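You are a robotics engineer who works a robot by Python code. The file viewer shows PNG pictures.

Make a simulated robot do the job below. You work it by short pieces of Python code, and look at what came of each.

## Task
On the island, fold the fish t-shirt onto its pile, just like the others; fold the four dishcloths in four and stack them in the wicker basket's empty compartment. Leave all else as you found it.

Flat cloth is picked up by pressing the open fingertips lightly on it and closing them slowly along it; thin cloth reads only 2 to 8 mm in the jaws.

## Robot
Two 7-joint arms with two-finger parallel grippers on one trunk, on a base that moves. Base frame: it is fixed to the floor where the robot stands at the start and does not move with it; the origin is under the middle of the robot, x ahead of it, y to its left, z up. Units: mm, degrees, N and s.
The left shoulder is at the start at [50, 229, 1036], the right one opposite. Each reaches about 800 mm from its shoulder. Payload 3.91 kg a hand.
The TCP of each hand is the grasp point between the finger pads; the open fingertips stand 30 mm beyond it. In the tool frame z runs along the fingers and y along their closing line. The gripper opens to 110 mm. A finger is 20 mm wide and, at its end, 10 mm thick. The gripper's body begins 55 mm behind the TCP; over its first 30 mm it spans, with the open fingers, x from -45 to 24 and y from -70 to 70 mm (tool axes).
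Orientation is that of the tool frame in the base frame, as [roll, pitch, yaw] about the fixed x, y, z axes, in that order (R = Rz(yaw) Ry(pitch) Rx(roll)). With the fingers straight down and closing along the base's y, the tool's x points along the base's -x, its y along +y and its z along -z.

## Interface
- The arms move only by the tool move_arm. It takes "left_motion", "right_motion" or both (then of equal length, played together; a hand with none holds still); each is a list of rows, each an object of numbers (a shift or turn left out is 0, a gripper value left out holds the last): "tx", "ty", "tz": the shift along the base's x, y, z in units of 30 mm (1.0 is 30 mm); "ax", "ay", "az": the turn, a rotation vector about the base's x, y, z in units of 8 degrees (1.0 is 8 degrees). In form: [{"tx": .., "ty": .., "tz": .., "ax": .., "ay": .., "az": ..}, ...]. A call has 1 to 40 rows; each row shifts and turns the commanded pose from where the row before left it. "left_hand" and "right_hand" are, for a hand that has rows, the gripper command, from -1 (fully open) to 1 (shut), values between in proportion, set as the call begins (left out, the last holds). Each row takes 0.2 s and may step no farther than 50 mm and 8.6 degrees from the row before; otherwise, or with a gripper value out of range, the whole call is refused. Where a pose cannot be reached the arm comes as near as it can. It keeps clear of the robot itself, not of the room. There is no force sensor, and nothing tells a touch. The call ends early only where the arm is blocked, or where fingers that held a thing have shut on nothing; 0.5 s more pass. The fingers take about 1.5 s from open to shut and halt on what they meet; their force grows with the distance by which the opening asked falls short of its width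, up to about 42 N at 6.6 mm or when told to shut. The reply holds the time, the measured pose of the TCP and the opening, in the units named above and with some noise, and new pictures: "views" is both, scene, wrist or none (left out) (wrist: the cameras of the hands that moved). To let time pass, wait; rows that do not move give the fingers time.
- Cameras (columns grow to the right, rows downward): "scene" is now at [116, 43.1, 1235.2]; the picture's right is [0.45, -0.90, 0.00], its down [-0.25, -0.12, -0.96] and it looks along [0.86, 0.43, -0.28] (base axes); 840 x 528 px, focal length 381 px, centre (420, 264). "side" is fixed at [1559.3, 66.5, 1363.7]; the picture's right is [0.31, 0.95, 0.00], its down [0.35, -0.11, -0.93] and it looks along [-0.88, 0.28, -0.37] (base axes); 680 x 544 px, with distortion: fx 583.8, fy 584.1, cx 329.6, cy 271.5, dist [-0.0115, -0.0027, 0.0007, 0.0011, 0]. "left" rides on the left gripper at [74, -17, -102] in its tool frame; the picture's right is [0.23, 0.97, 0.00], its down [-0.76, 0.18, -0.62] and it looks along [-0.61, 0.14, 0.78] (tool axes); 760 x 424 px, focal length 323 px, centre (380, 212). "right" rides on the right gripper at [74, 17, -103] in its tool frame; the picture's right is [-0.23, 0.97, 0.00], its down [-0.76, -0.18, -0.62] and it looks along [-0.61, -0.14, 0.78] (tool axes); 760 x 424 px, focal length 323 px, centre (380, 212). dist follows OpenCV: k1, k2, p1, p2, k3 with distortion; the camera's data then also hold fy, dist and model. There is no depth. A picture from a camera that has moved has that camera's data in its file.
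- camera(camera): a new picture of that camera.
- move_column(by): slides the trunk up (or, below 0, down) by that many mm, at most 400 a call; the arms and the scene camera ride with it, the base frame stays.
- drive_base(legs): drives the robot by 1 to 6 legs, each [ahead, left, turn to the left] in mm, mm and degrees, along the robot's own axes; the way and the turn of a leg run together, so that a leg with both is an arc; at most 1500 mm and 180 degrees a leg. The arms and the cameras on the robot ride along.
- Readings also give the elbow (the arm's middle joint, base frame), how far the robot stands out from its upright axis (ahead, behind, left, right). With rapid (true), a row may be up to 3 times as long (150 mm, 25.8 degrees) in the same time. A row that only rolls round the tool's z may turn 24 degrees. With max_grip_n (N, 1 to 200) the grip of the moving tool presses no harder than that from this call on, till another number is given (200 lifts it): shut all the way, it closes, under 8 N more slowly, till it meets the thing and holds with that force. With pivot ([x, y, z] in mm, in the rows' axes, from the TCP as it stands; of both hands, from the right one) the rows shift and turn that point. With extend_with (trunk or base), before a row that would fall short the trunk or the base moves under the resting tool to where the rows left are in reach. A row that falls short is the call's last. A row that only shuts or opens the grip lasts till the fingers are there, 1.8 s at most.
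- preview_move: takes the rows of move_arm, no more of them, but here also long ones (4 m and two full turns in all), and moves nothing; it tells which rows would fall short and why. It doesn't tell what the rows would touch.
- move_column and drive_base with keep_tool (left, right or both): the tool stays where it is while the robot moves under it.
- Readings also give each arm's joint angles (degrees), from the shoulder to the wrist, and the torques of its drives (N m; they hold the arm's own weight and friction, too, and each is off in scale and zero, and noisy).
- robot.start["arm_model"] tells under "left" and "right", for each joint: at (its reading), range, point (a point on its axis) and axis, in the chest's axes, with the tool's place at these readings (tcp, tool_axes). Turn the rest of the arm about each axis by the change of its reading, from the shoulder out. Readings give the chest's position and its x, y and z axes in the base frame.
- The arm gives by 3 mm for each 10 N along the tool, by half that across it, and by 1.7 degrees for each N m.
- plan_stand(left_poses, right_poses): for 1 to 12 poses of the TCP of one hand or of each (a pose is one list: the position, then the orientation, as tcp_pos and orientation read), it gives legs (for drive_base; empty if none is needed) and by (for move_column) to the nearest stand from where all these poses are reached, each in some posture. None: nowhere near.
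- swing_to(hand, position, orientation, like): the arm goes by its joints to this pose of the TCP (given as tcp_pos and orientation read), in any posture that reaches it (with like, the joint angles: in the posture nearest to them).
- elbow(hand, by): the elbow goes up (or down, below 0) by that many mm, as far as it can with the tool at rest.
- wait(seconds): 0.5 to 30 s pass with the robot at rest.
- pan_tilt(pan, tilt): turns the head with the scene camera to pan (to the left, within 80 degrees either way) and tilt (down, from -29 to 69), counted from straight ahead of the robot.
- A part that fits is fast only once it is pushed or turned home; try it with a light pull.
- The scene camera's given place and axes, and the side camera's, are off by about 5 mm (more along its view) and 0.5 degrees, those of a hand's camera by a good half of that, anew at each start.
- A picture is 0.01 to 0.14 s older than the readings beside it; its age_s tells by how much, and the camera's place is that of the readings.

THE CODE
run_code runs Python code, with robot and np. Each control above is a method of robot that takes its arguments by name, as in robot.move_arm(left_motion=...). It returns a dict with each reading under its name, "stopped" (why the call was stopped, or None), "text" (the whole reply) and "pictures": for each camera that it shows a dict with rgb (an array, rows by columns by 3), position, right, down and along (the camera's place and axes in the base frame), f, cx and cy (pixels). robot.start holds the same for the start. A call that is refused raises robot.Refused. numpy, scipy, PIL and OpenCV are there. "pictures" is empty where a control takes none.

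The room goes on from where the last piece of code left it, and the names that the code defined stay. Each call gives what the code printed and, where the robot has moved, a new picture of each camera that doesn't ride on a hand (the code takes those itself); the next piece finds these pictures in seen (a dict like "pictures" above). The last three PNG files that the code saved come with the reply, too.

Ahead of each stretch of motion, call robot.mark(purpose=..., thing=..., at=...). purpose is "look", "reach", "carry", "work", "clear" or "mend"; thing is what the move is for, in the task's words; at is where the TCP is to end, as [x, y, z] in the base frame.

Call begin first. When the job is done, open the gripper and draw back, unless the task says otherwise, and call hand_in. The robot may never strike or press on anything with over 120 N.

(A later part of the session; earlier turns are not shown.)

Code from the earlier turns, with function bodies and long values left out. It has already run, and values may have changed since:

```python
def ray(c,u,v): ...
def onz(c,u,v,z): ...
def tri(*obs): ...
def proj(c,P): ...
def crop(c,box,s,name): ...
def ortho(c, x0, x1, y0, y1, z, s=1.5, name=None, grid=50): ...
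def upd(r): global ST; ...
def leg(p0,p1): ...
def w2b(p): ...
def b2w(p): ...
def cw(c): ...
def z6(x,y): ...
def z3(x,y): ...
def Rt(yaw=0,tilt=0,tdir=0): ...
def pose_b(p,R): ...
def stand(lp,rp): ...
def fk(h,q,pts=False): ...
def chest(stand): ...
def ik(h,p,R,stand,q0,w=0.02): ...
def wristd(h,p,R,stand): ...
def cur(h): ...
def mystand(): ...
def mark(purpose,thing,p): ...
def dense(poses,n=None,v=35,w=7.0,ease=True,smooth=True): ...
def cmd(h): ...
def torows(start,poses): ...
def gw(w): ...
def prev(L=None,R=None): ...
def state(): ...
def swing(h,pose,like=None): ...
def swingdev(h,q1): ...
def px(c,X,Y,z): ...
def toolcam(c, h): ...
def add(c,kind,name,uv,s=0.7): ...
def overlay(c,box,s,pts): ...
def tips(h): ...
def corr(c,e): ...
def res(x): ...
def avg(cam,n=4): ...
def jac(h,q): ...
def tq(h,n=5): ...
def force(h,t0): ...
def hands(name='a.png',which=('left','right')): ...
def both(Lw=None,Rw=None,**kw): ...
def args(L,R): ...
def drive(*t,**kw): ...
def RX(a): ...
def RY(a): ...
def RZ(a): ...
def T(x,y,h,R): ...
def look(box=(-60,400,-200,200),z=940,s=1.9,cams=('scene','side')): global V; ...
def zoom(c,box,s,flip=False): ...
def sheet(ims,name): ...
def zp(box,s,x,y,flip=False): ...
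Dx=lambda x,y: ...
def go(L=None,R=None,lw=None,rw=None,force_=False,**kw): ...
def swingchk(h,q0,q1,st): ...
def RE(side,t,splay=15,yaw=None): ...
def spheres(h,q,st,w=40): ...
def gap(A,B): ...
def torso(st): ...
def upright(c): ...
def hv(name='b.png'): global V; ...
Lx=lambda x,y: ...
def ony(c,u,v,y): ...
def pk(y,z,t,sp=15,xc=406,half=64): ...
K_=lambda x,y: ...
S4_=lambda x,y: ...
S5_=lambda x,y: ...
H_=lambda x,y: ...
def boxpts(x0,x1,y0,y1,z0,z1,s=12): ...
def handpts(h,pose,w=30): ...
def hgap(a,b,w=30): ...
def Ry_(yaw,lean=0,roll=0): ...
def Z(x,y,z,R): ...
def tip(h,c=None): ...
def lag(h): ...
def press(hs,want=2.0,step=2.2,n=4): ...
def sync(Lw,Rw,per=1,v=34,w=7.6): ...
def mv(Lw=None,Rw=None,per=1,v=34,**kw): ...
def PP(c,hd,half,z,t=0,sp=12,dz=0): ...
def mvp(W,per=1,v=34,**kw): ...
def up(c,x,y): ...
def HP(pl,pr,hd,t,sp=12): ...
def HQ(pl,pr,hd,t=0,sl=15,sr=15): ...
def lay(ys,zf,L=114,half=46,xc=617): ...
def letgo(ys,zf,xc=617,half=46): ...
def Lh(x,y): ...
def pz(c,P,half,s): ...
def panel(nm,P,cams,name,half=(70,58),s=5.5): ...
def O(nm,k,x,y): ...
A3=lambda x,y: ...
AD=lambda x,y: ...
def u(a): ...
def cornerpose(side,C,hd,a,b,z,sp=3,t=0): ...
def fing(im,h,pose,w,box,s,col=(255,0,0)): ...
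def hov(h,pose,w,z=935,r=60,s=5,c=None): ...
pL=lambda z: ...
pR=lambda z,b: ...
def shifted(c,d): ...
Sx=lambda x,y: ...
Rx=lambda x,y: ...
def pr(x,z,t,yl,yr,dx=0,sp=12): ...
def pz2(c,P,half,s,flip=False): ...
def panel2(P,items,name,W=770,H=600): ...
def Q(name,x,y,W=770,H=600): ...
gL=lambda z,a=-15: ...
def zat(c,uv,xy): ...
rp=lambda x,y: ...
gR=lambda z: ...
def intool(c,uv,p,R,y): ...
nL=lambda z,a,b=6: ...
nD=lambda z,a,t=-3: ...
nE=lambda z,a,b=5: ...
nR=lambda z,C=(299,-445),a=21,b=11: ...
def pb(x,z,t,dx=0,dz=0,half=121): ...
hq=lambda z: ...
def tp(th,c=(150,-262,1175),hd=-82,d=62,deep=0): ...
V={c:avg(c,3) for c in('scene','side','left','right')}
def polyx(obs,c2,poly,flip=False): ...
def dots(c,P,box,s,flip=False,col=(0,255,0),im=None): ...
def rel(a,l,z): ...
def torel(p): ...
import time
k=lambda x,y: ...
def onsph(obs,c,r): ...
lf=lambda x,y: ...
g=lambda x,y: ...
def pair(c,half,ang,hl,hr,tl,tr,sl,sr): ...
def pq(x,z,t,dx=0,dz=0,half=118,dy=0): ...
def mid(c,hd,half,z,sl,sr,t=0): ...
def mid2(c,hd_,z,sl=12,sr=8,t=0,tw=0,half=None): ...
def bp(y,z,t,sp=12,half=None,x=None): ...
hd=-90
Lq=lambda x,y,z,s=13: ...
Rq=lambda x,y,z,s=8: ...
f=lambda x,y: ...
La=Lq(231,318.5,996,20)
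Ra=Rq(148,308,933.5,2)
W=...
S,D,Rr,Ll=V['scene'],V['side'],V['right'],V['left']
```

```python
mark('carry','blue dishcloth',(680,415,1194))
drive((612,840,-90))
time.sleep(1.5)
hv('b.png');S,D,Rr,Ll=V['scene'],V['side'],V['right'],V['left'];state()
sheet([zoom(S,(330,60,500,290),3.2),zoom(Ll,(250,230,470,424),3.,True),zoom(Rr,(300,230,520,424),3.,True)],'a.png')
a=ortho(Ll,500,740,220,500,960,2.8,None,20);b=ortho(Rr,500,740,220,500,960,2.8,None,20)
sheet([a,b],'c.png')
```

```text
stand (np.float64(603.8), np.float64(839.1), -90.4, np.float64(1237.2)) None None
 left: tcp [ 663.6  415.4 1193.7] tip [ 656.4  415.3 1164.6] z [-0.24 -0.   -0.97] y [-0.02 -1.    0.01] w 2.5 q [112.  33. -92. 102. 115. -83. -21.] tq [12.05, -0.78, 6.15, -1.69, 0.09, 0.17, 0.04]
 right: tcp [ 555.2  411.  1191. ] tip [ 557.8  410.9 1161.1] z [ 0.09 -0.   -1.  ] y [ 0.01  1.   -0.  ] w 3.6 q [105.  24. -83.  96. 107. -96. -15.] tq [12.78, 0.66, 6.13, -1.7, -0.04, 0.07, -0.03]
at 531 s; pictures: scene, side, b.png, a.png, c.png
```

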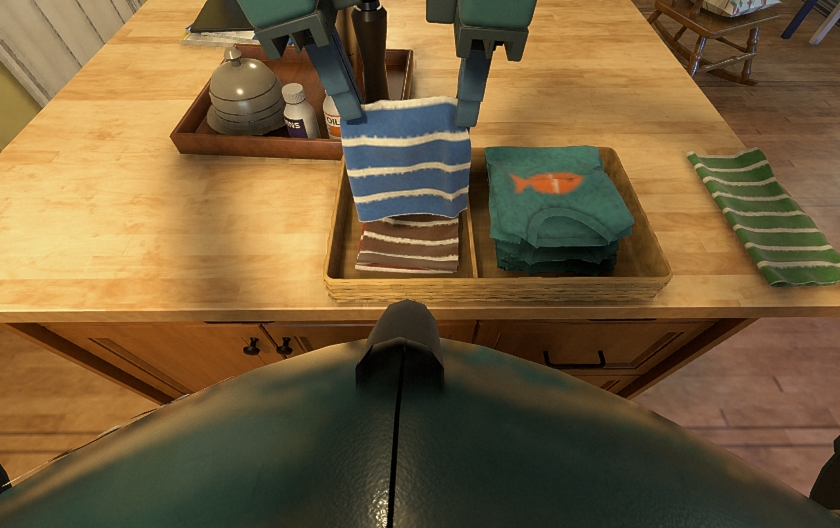

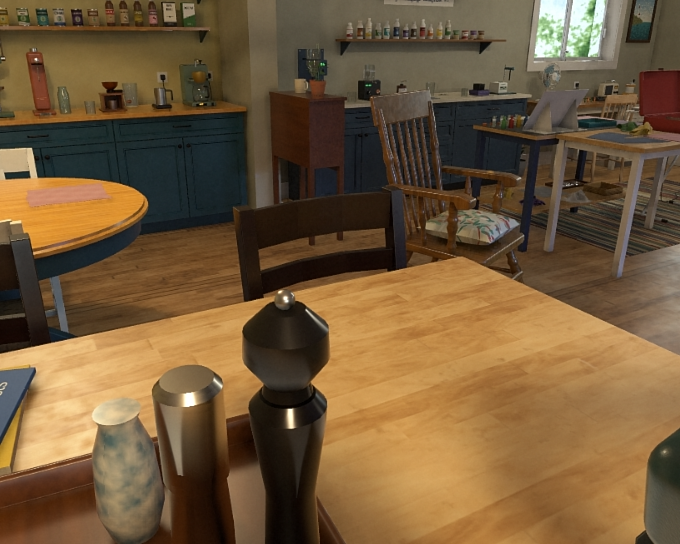

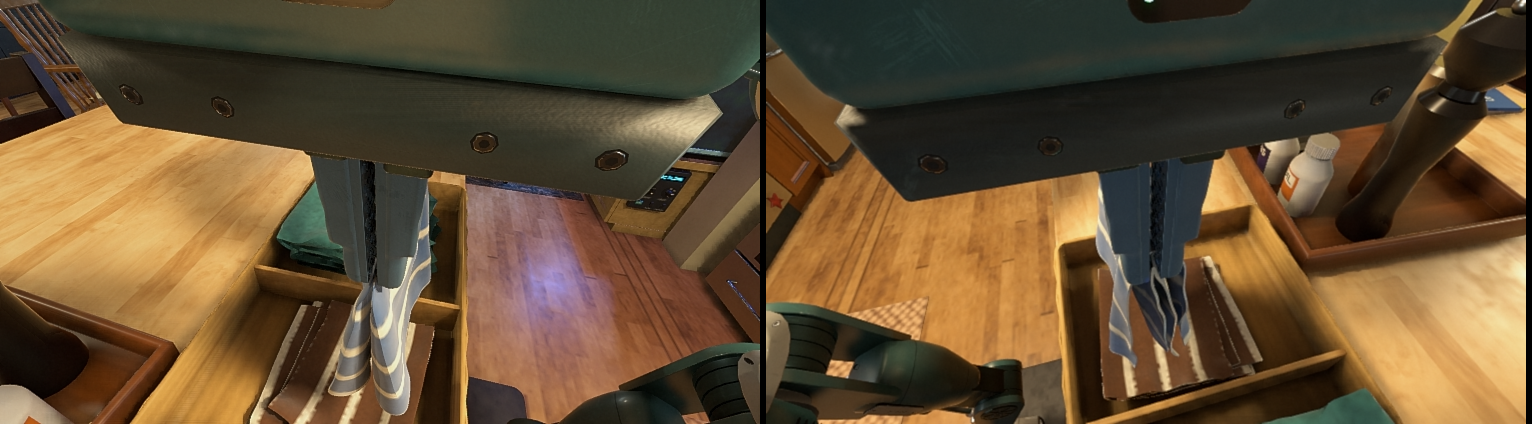

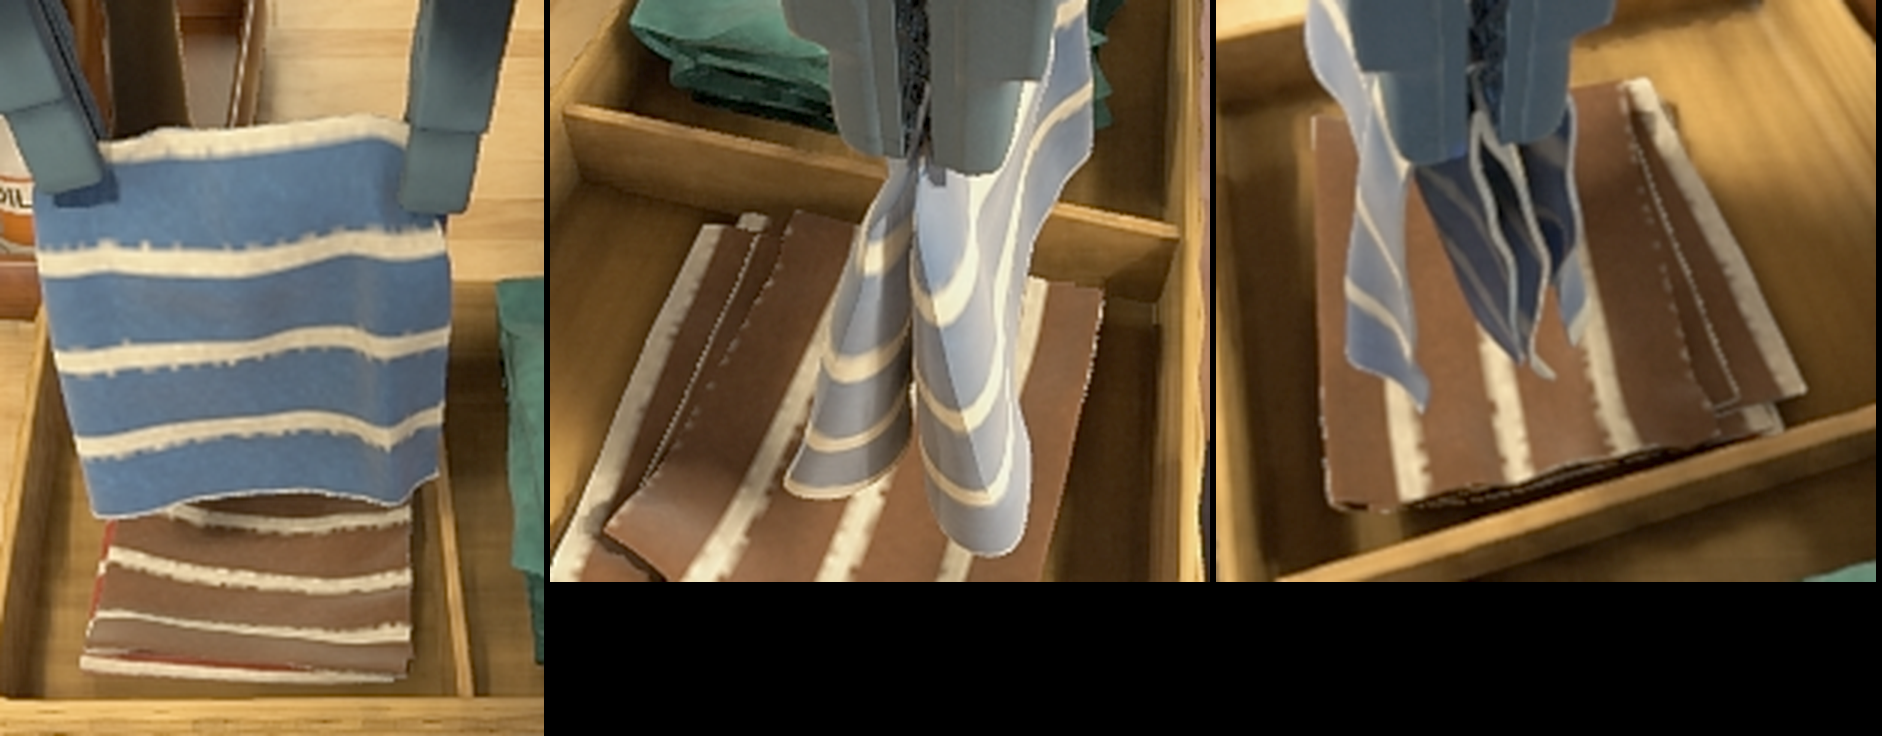

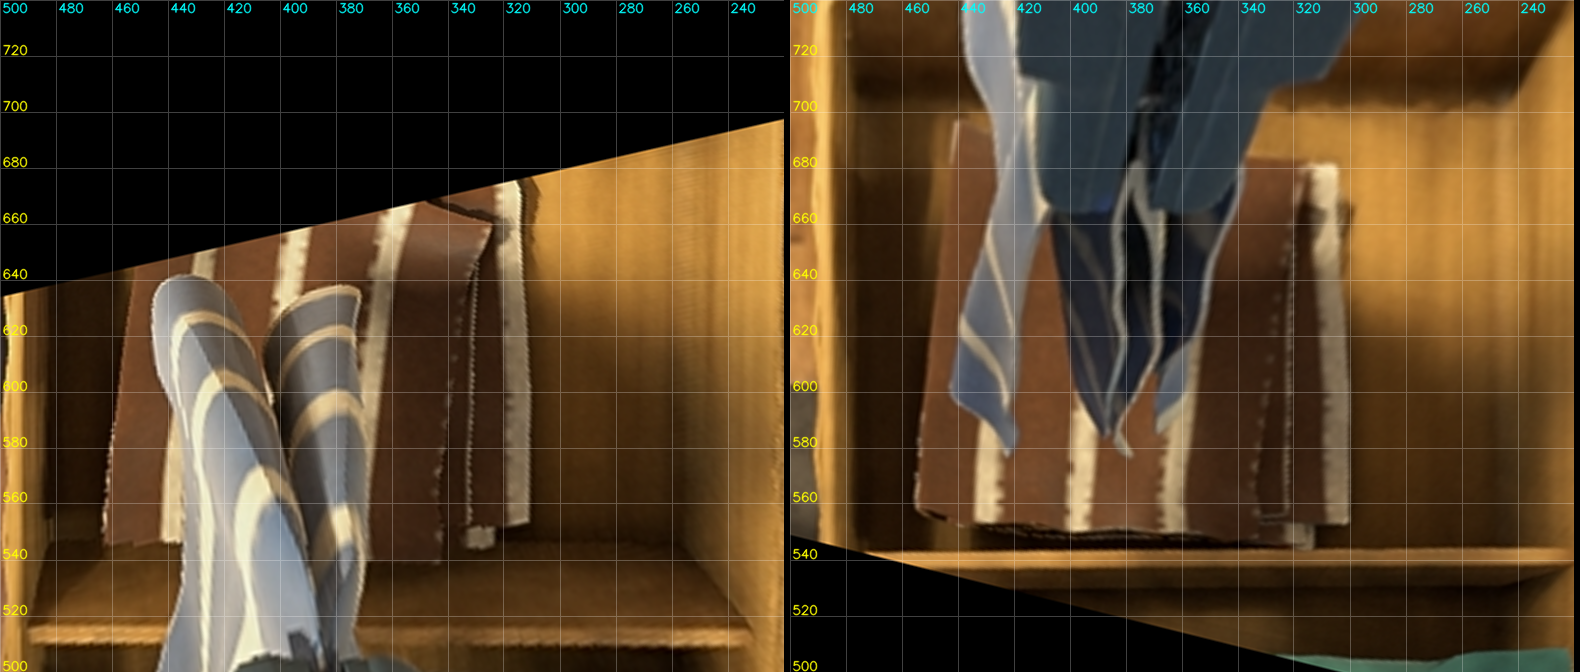

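```python
print('near left',tri((S,362,221),up(Ll,395,414.5)))
print('near right',tri((S,466.3,208.3),up(Rr,369,366.5)),'ridge',tri((S,451,216),up(Rr,344,350)))
print('brown far right top',tri(up(Ll,332,300),up(Rr,467,372)),'bottom inner',tri(up(Ll,301,305),up(Rr,496.5,361)))
print('brown spine right',tri(up(Ll,434,327),up(Rr,339,398)),tri(up(Ll,434,327),(S,457.5,265)))
print('brown far left top',tri(up(Ll,268,407),up(Rr,437,257)))
for q in((329,391),(352,394)): print([ (lambda o,d:(o+d*(x-o[0])/d[0]).round())(*ray(*up(Ll,*q))) for x in(668,660,652)])
for q in((402,350),(413,356),(421,345)): print([ (lambda o,d:(o+d*(x-o[0])/d[0]).round())(*ray(*up(Rr,*q))) for x in(550,558)])
```

```text
near left (array([ 668.1,  433.5, 1035.2]), [1.6, 1.6])
near right (array([ 545.4,  425.5, 1051. ]), [3.0, 3.0]) ridge (array([ 562.4,  439.5, 1051.6]), [0.9, 0.9])
brown far right top (array([546.7, 341.7, 972.3]), [5.1, 5.1]) bottom inner (array([552.1, 305.8, 958.6]), [4.9, 4.9])
brown spine right (array([554.7, 457.3, 972.1]), [4.4, 4.4]) (array([552.5, 459.4, 975.5]), [4.2, 4.2])
brown far left top (array([666.4, 326.3, 981. ]), [5.5, 5.5])
[array([ 668.,  388., 1042.]), array([ 660.,  384., 1022.]), array([ 652.,  380., 1001.])]
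[array([ 668.,  404., 1047.]), array([ 660.,  402., 1026.]), array([ 652.,  399., 1006.])]
[array([ 550.,  400., 1061.]), array([ 558.,  397., 1037.])]
[array([ 550.,  391., 1043.]), array([ 558.,  387., 1018.])]
[array([ 550.,  386., 1061.]), array([ 558.,  382., 1037.])]
at 531 s; pictures: none, as the robot has not moved
```

```python
def bq(l,r,t,xl=662,xr=563,sl=14,sr=5): return HQ((xl,*l),(xr,*r),-90,t,sl,sr)
W=[bq((340,1135),(333,1124),6),bq((299,1096),(291,1082),13),bq((304,1081),(296,1069),18),bq((324,1074),(314,1062),19),bq((364,1061),(351,1050),20),bq((387,1035),(372,1027),23),bq((406,1006),(390,1001),27),bq((424,986),(407,984),31)]
print([(hgap(a,b,4),np.linalg.norm(tip('left',a)-tip('right',b)).round()) for a,b in W])
mark('carry','blue dishcloth',W[-1][0][0])
mvp(W,[3,3,2,2,3,3,3,2])
hv('b.png');S,D,Rr,Ll=V['scene'],V['side'],V['right'],V['left']
sheet([zoom(Ll,(220,200,490,345),3,True),zoom(Rr,(290,170,560,345),3,True)],'a.png');ortho(S,500,740,240,500,968,3.4,'c.png',20);
```

```text
[(40, np.float64(100.0)), (40, np.float64(100.0)), (40, np.float64(100.0)), (40, np.float64(100.0)), (40, np.float64(100.0)), (40, np.float64(100.0)), (40, np.float64(100.0)), (40, np.float64(100.0))]
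t 535.2 stand [ 604.4  839.1  -90.4 1236. ]
 left: tcp [ 669.7  439.7 1011.2] tip [662.5 424.7 986.2] z [-0.24 -0.5  -0.83] y [ 0.   -0.86  0.51] w 2.5 q [  96.   37. -111.  132.   47.  -66.   14.] tq [10.16, -0.69, 5.43, 0.59, -0.41, 0.04, -0.06]
 right: tcp [ 561.4  422.7 1009.4] tip [563.8 407.4 983.7] z [ 0.08 -0.51 -0.86] y [-0.    0.86 -0.51] w 3.6 q [  90.   27. -103.  123.   51.  -79.   11.] tq [11.35, -0.14, 5.86, 0.01, -0.52, -0.04, -0.09]
at 535 s; pictures: scene, side, b.png, a.png, c.png
```

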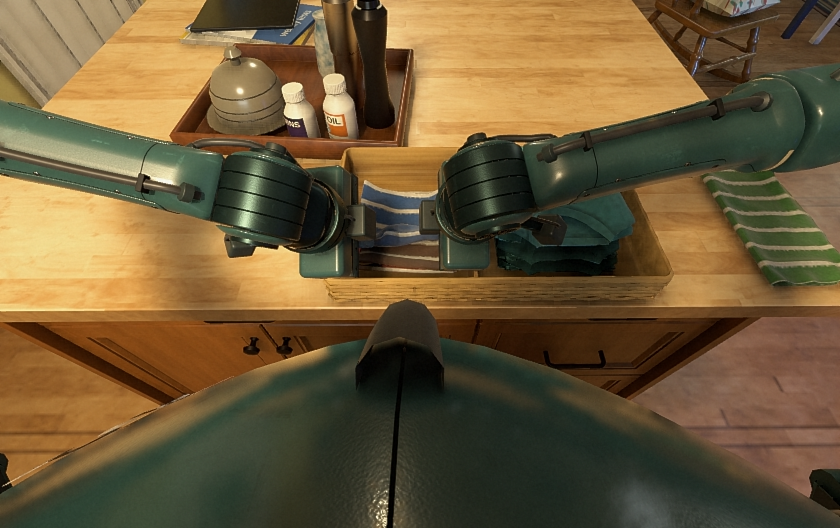

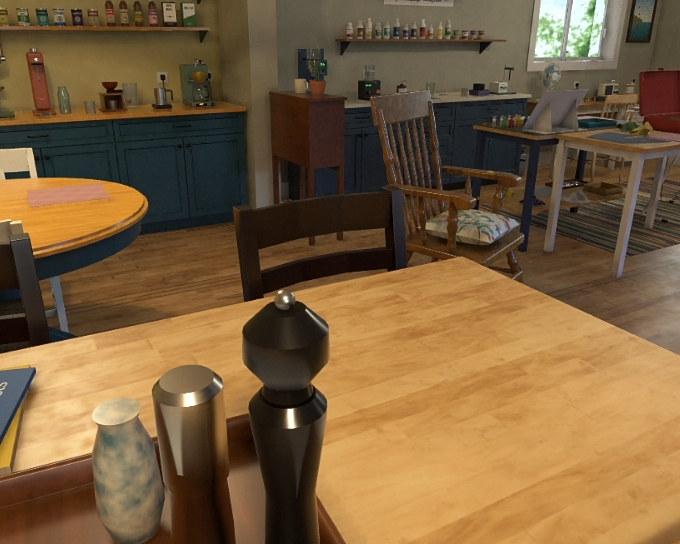

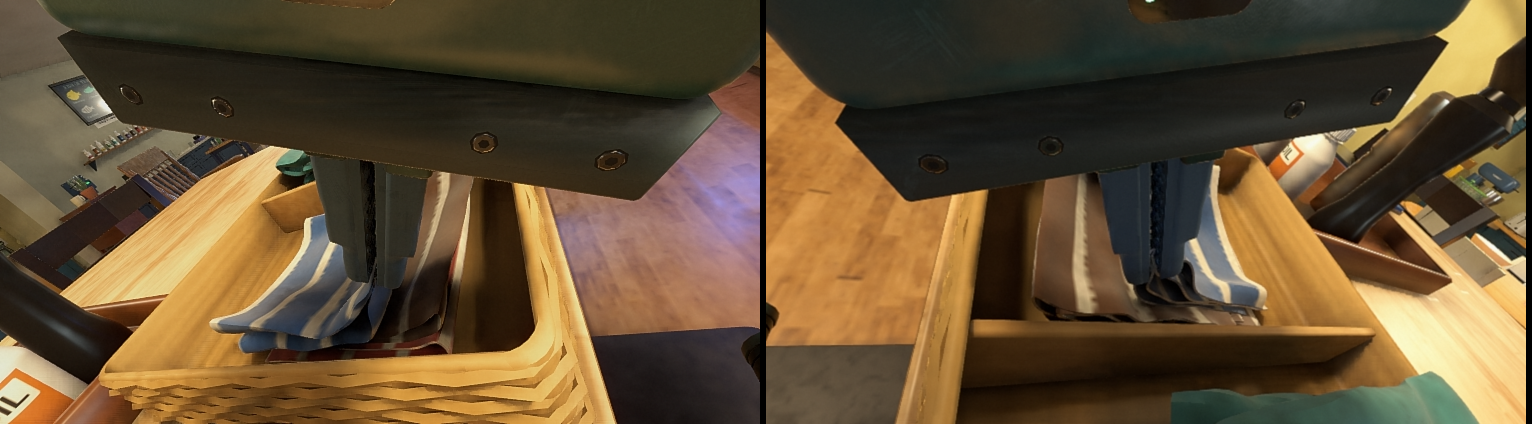

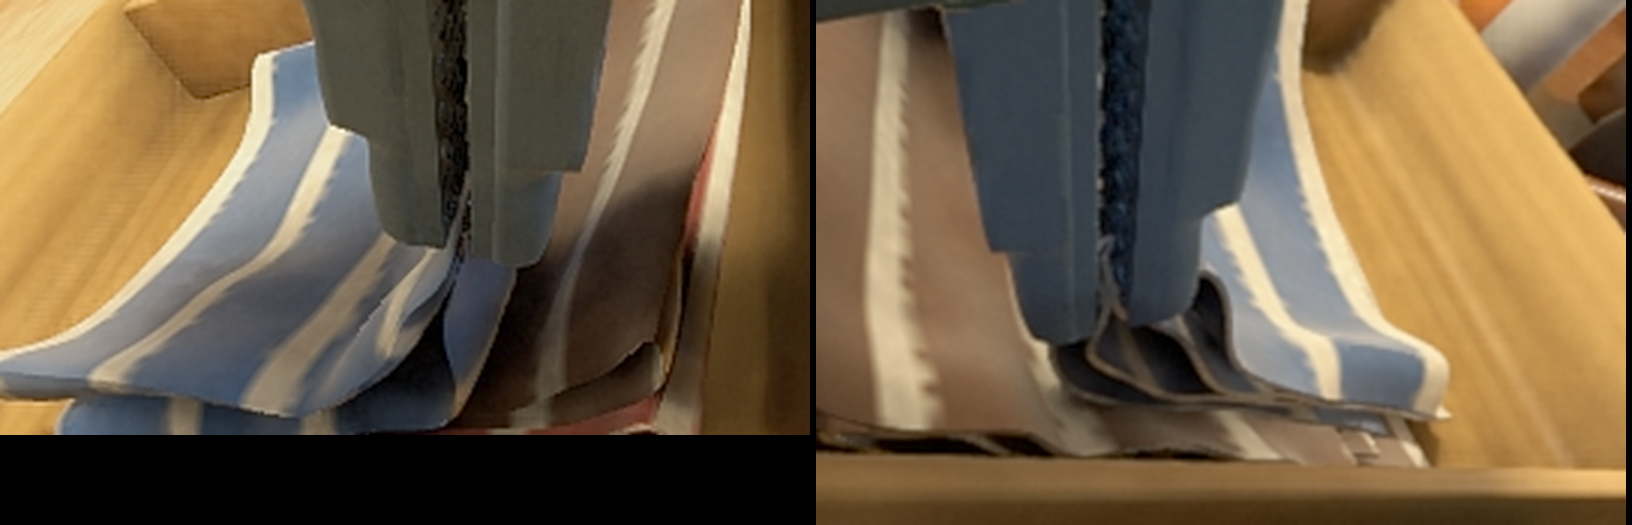

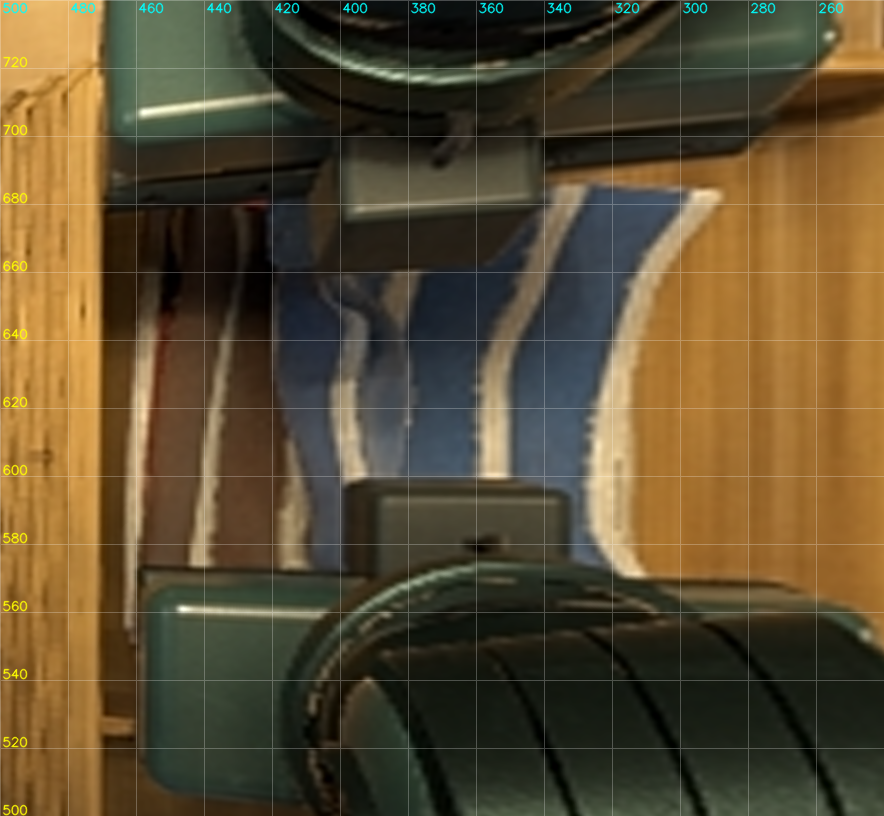

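```python
def br(a,g=.75): return (255*(a/255.)**g).astype('u1')
Lz=avg('left',6);Rz=avg('right',6)
sheet([br(zoom(Lz,(195,240,475,380),5.4,True))],'a.png');sheet([br(zoom(Rz,(320,240,520,340),7.5,True))],'c.png')
for q in((211,323),(241,343)):
    o,d=ray(*up(Lz,*q));print((o+d*(680-o[0])/d[0]).round())
for q in((501,307),(480,312)):
    o,d=ray(*up(Rz,*q));print((o+d*(555-o[0])/d[0]).round())
```

```text
[680. 313. 982.]
[680. 319. 961.]
[555. 309. 965.]
[555. 322. 958.]
at 535 s; pictures: a.png, c.png
```

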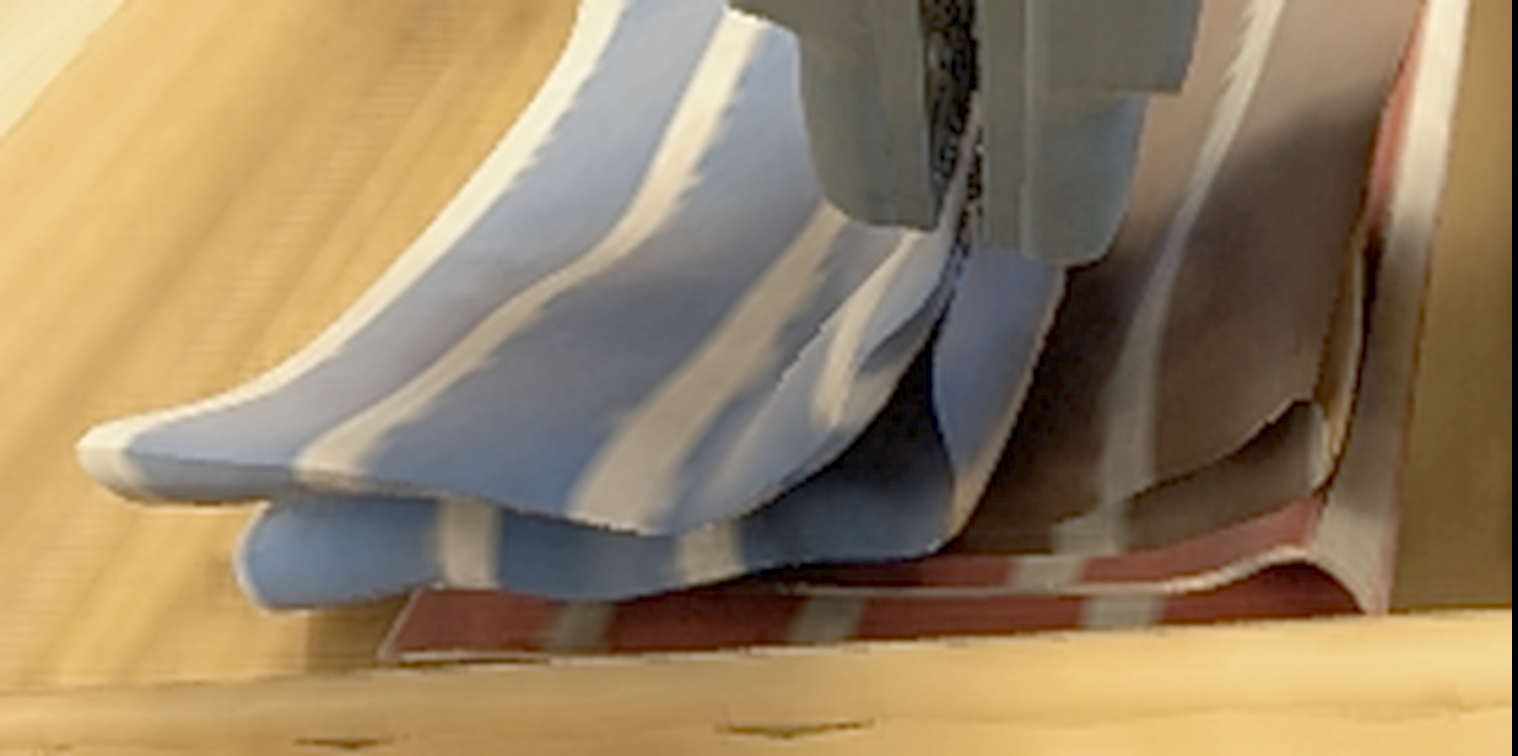

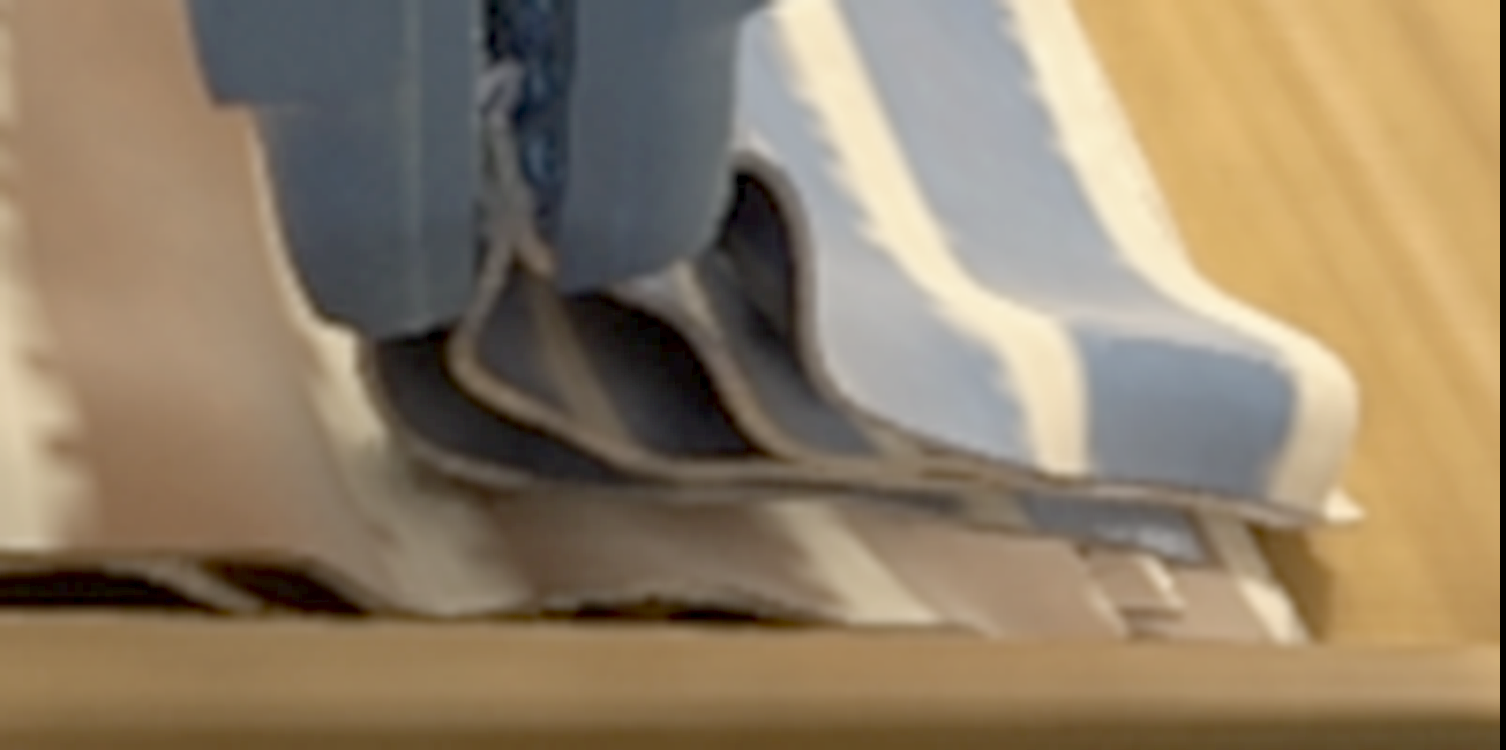

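```python
A=bq((440,984),(421,981),32)
mark('carry','blue dishcloth',A[0][0])
mvp([A],[2],quiet=True)
W=[bq((441,985),(423,982),32),bq((452,989),(445,987),29),bq((456,1018),(454,1016),20,666,560),bq((445,1080),(445,1080),10,690,540,13,8),bq((420,1120),(420,1120),5,715,510,12,10)]
mark('clear','blue dishcloth',W[-1][0][0])
mvp(W,[2,2,2,3,3],lw=20,rw=20)
hv('b.png');S,D,Rr,Ll=V['scene'],V['side'],V['right'],V['left']
ortho(S,500,740,240,500,970,3.4,'c.png',20);sheet([zoom(Ll,(240,240,520,424),2.8,True),zoom(Rr,(240,240,520,424),2.8,True)],'a.png')
```

```text
t 539.2 stand [ 604.4  839.   -90.4 1237.9]
 left: tcp [ 722.   423.1 1149.7] tip [ 715.6  420.6 1120.5] z [-0.21 -0.08 -0.97] y [-0.   -1.    0.08] w 19.5 q [110.  44. -96. 113. 107. -79. -22.] tq [10.92, -1.63, 5.89, -1.08, -0.06, 0.25, 0.05]
 right: tcp [ 505.1  421.9 1149.8] tip [ 510.2  419.5 1120.3] z [ 0.17 -0.08 -0.98] y [ 0.    1.   -0.08] w 19.5 q [100.  39. -84. 111. 101. -88. -17.] tq [12.09, -0.6, 5.76, -0.98, -0.25, 0.15, 0.02]
at 539 s; pictures: scene, side, b.png, c.png, a.png
```

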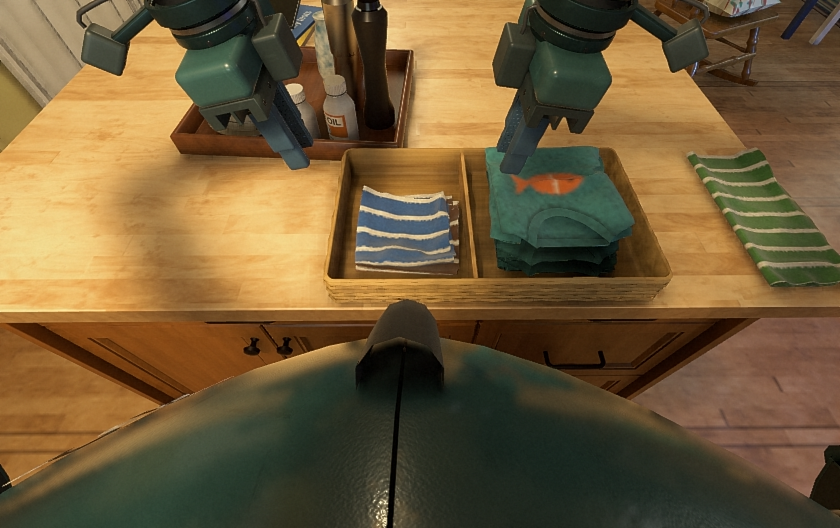

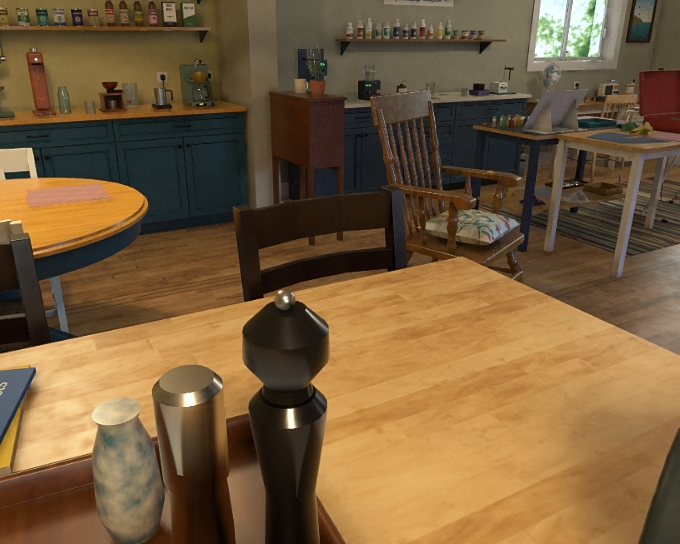

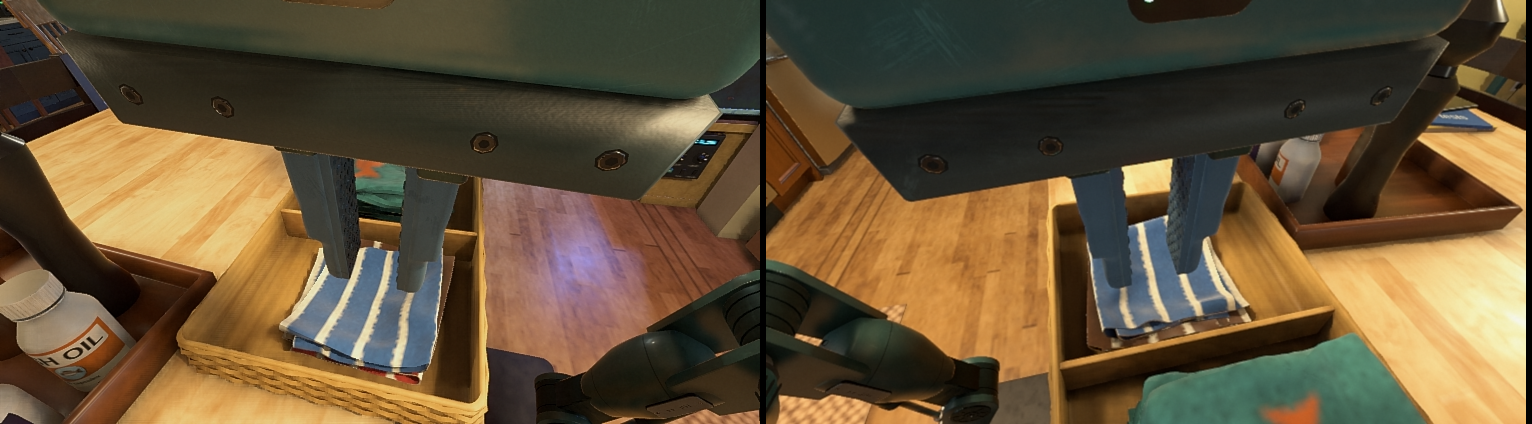

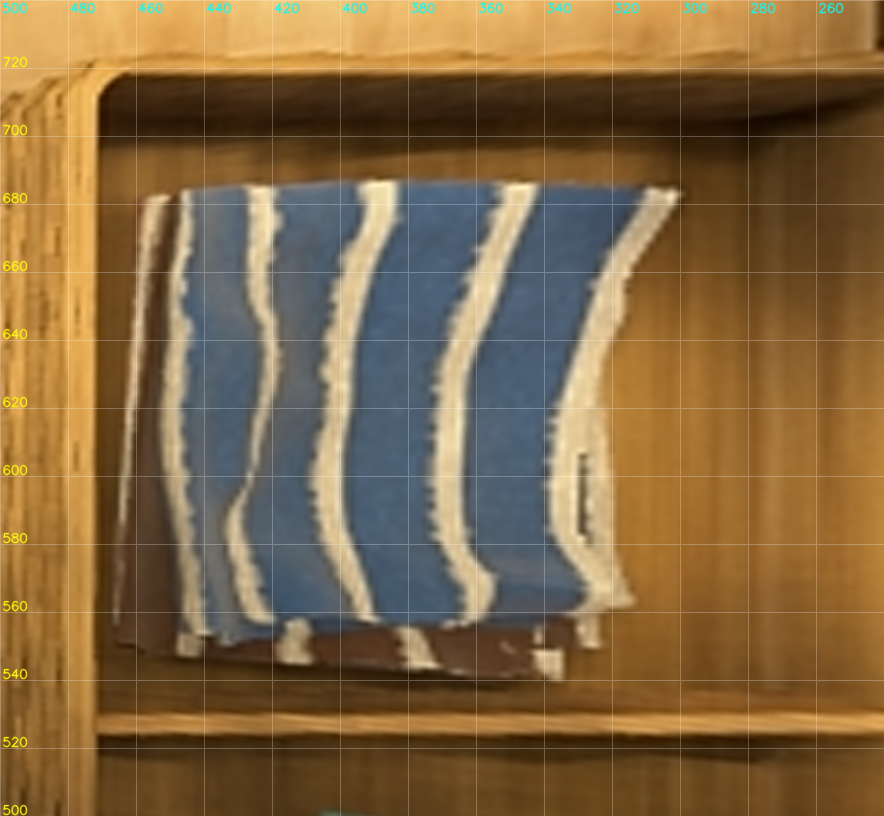

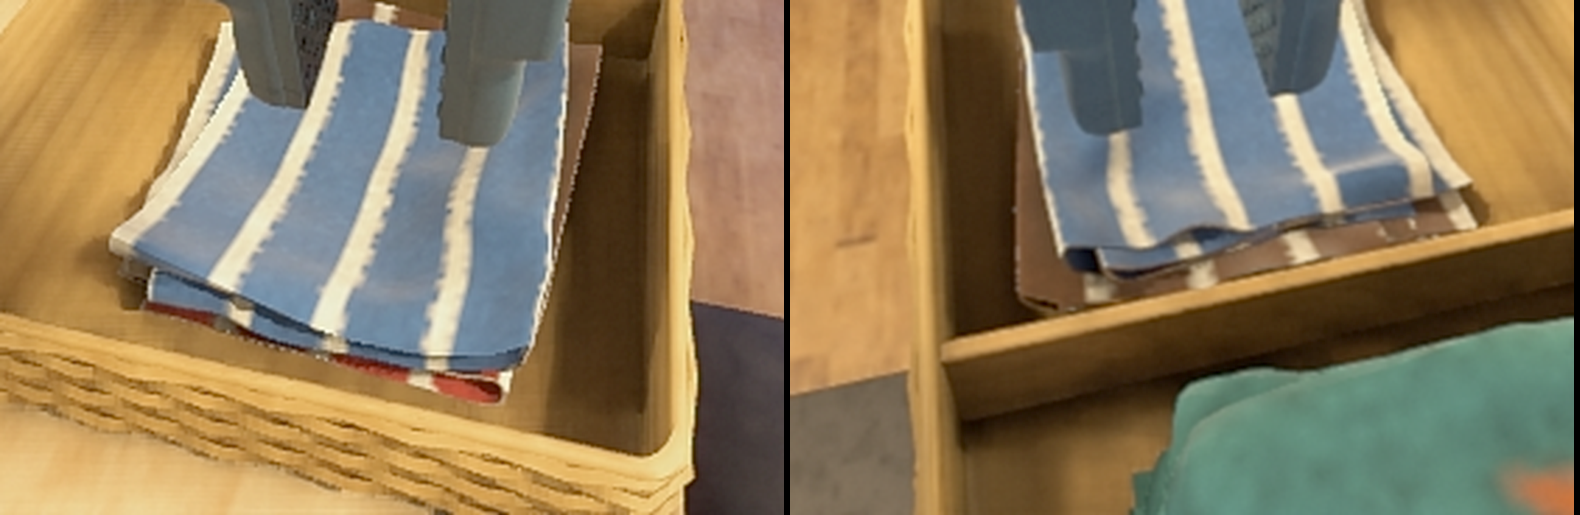

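```python
mark('reach','green dishcloth',(195,410,1149))
drive((75,828,-90))
hv('b.png');S,D,Rr,Ll=V['scene'],V['side'],V['right'],V['left'];state()
ortho(S,-60,180,150,500,938,3.4,'a.png',25);sheet([zoom(Rr,(200,230,640,424),3.5,True)],'c.png')
```

```text
stand (np.float64(59.5), np.float64(833.1), -90.7, np.float64(1238.2)) None None
 left: tcp [ 176.6  417.  1149.7] tip [ 170.3  414.5 1120.5] z [-0.21 -0.08 -0.97] y [-0.   -1.    0.09] w 19.5 q [110.  44. -96. 113. 107. -79. -22.] tq [10.65, -0.82, 5.96, -1.26, 0.06, 0.22, 0.01]
 right: tcp [ -39.9  416.3 1149.3] tip [ -34.8  413.8 1119.8] z [ 0.17 -0.08 -0.98] y [ 0.    1.   -0.08] w 19.5 q [100.  39. -84. 111. 100. -88. -17.] tq [12.15, -0.5, 5.7, -1.45, -0.13, 0.09, -0.04]
at 545 s; pictures: scene, side, b.png, a.png, c.png
```

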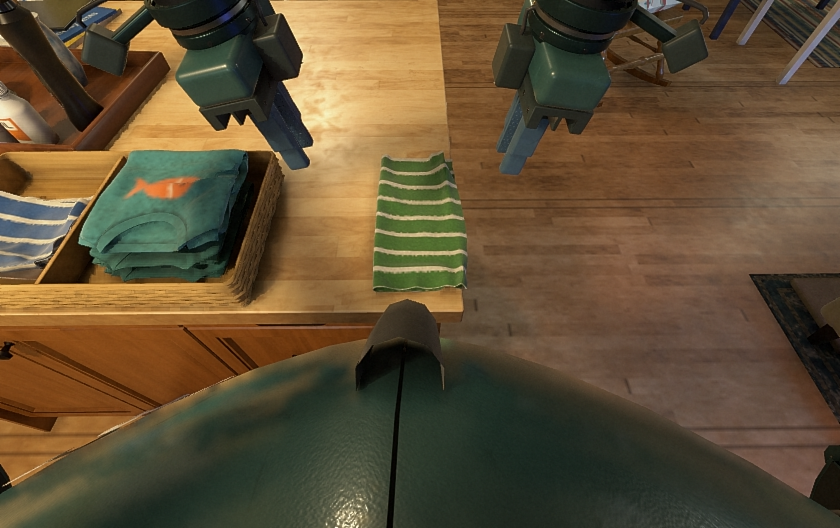

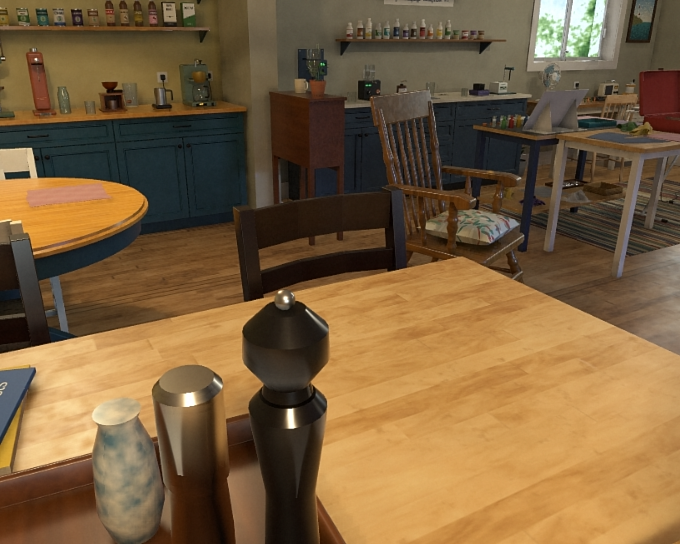

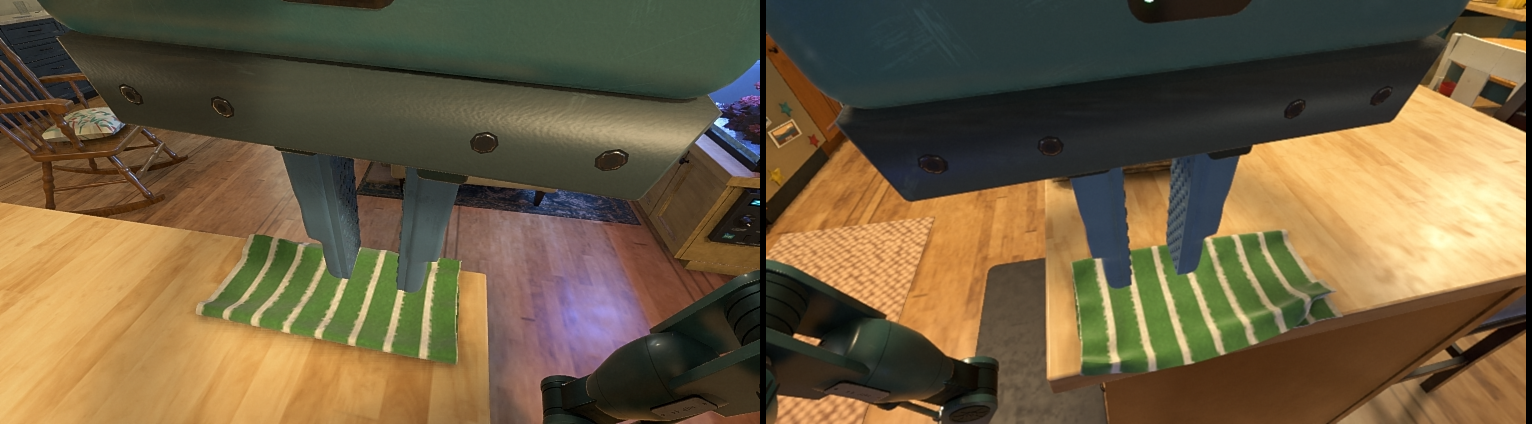

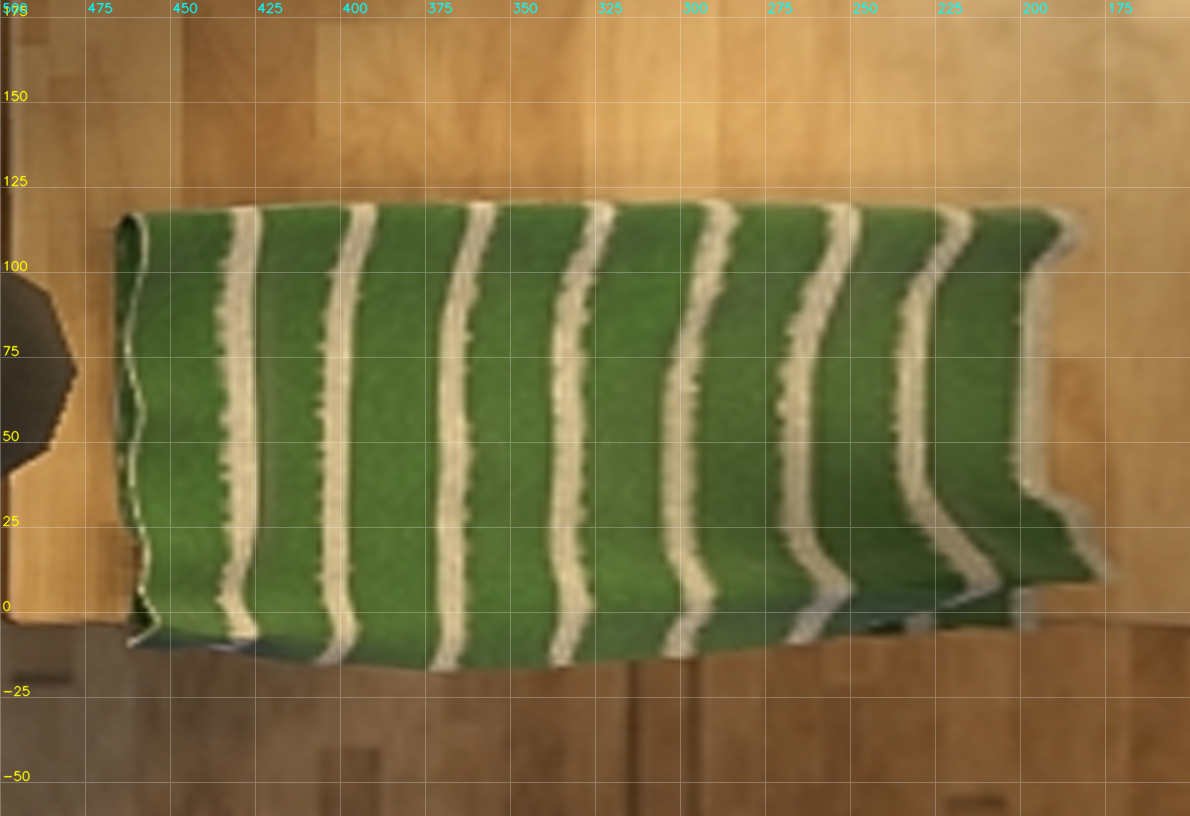

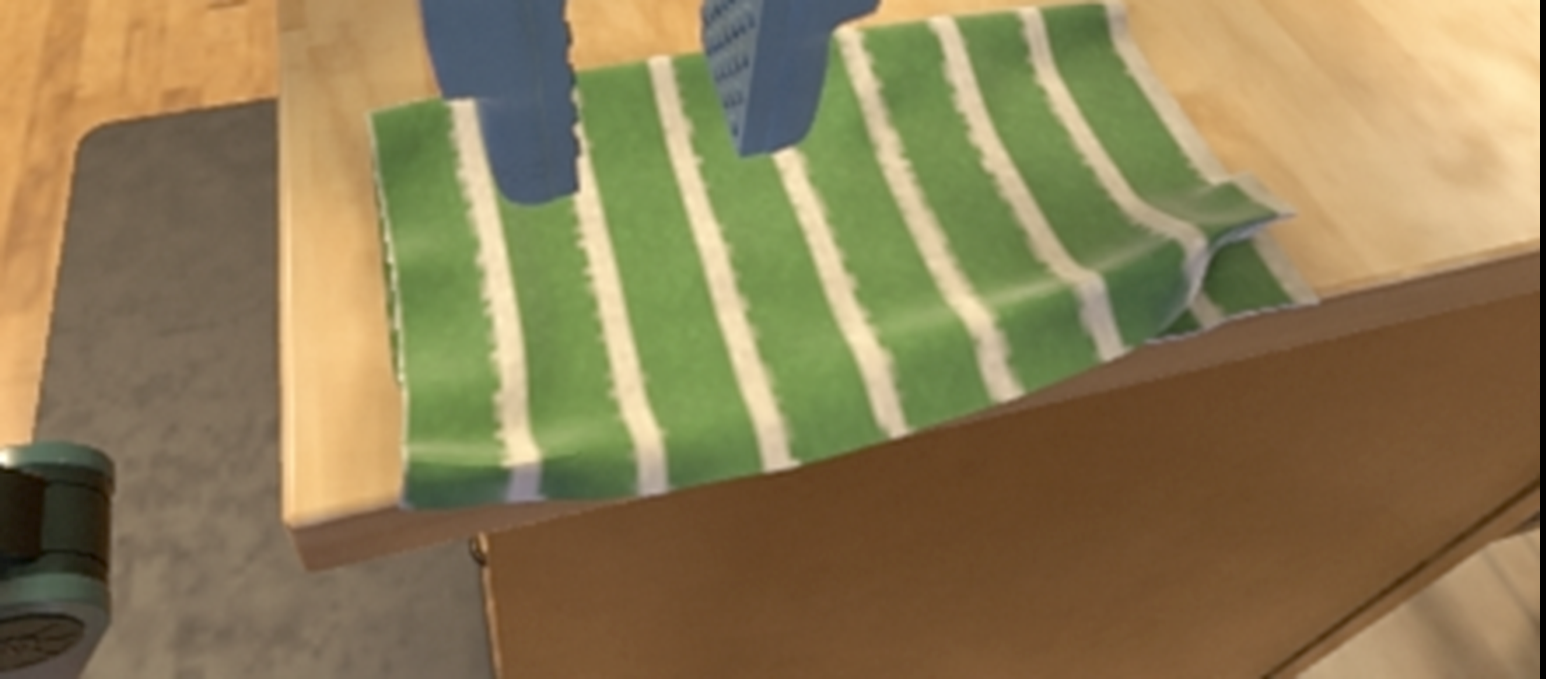

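```python
A=HQ((101,330,975),(8,322,980),hd,0.4,12,6);print(hgap(*A,44))
W=[HQ((125,350,1045),(-8,345,1048),hd,2,12,8),A]
mark('reach','green dishcloth',A[0][0])
mvp(W,[3,4],lw=42,rw=44)
hv('b.png');S,D,Rr,Ll=V['scene'],V['side'],V['right'],V['left']
A=HQ((101,330,936),(14,322,936),hd,0.4,12,6)
sheet([hov('left',A[0],42,942,70,5),hov('right',A[1],44,937,70,5)],'a.png')
```

```text
31
t 547.0 stand [  59.5  833.3  -90.7 1239.4]
 left: tcp [ 107.   330.5 1004.2] tip [100.7 330.3 974.9] z [-0.21 -0.   -0.98] y [-0.   -1.    0.01] w 41.6 q [  92.   24. -102.   86.   99.  -68.  -31.] tq [14.54, 0.52, 6.42, 0.14, 0.11, 0.14, 0.04]
 right: tcp [   5.   321.9 1010.2] tip [  8.1 321.8 980.4] z [ 0.1  -0.01 -0.99] y [ 0.    1.   -0.01] w 43.5 q [ 87.  21. -93.  81.  91. -80. -30.] tq [14.82, 0.61, 5.97, 0.08, -0.08, 0.06, -0.02]
at 547 s; pictures: scene, side, b.png, a.png
```

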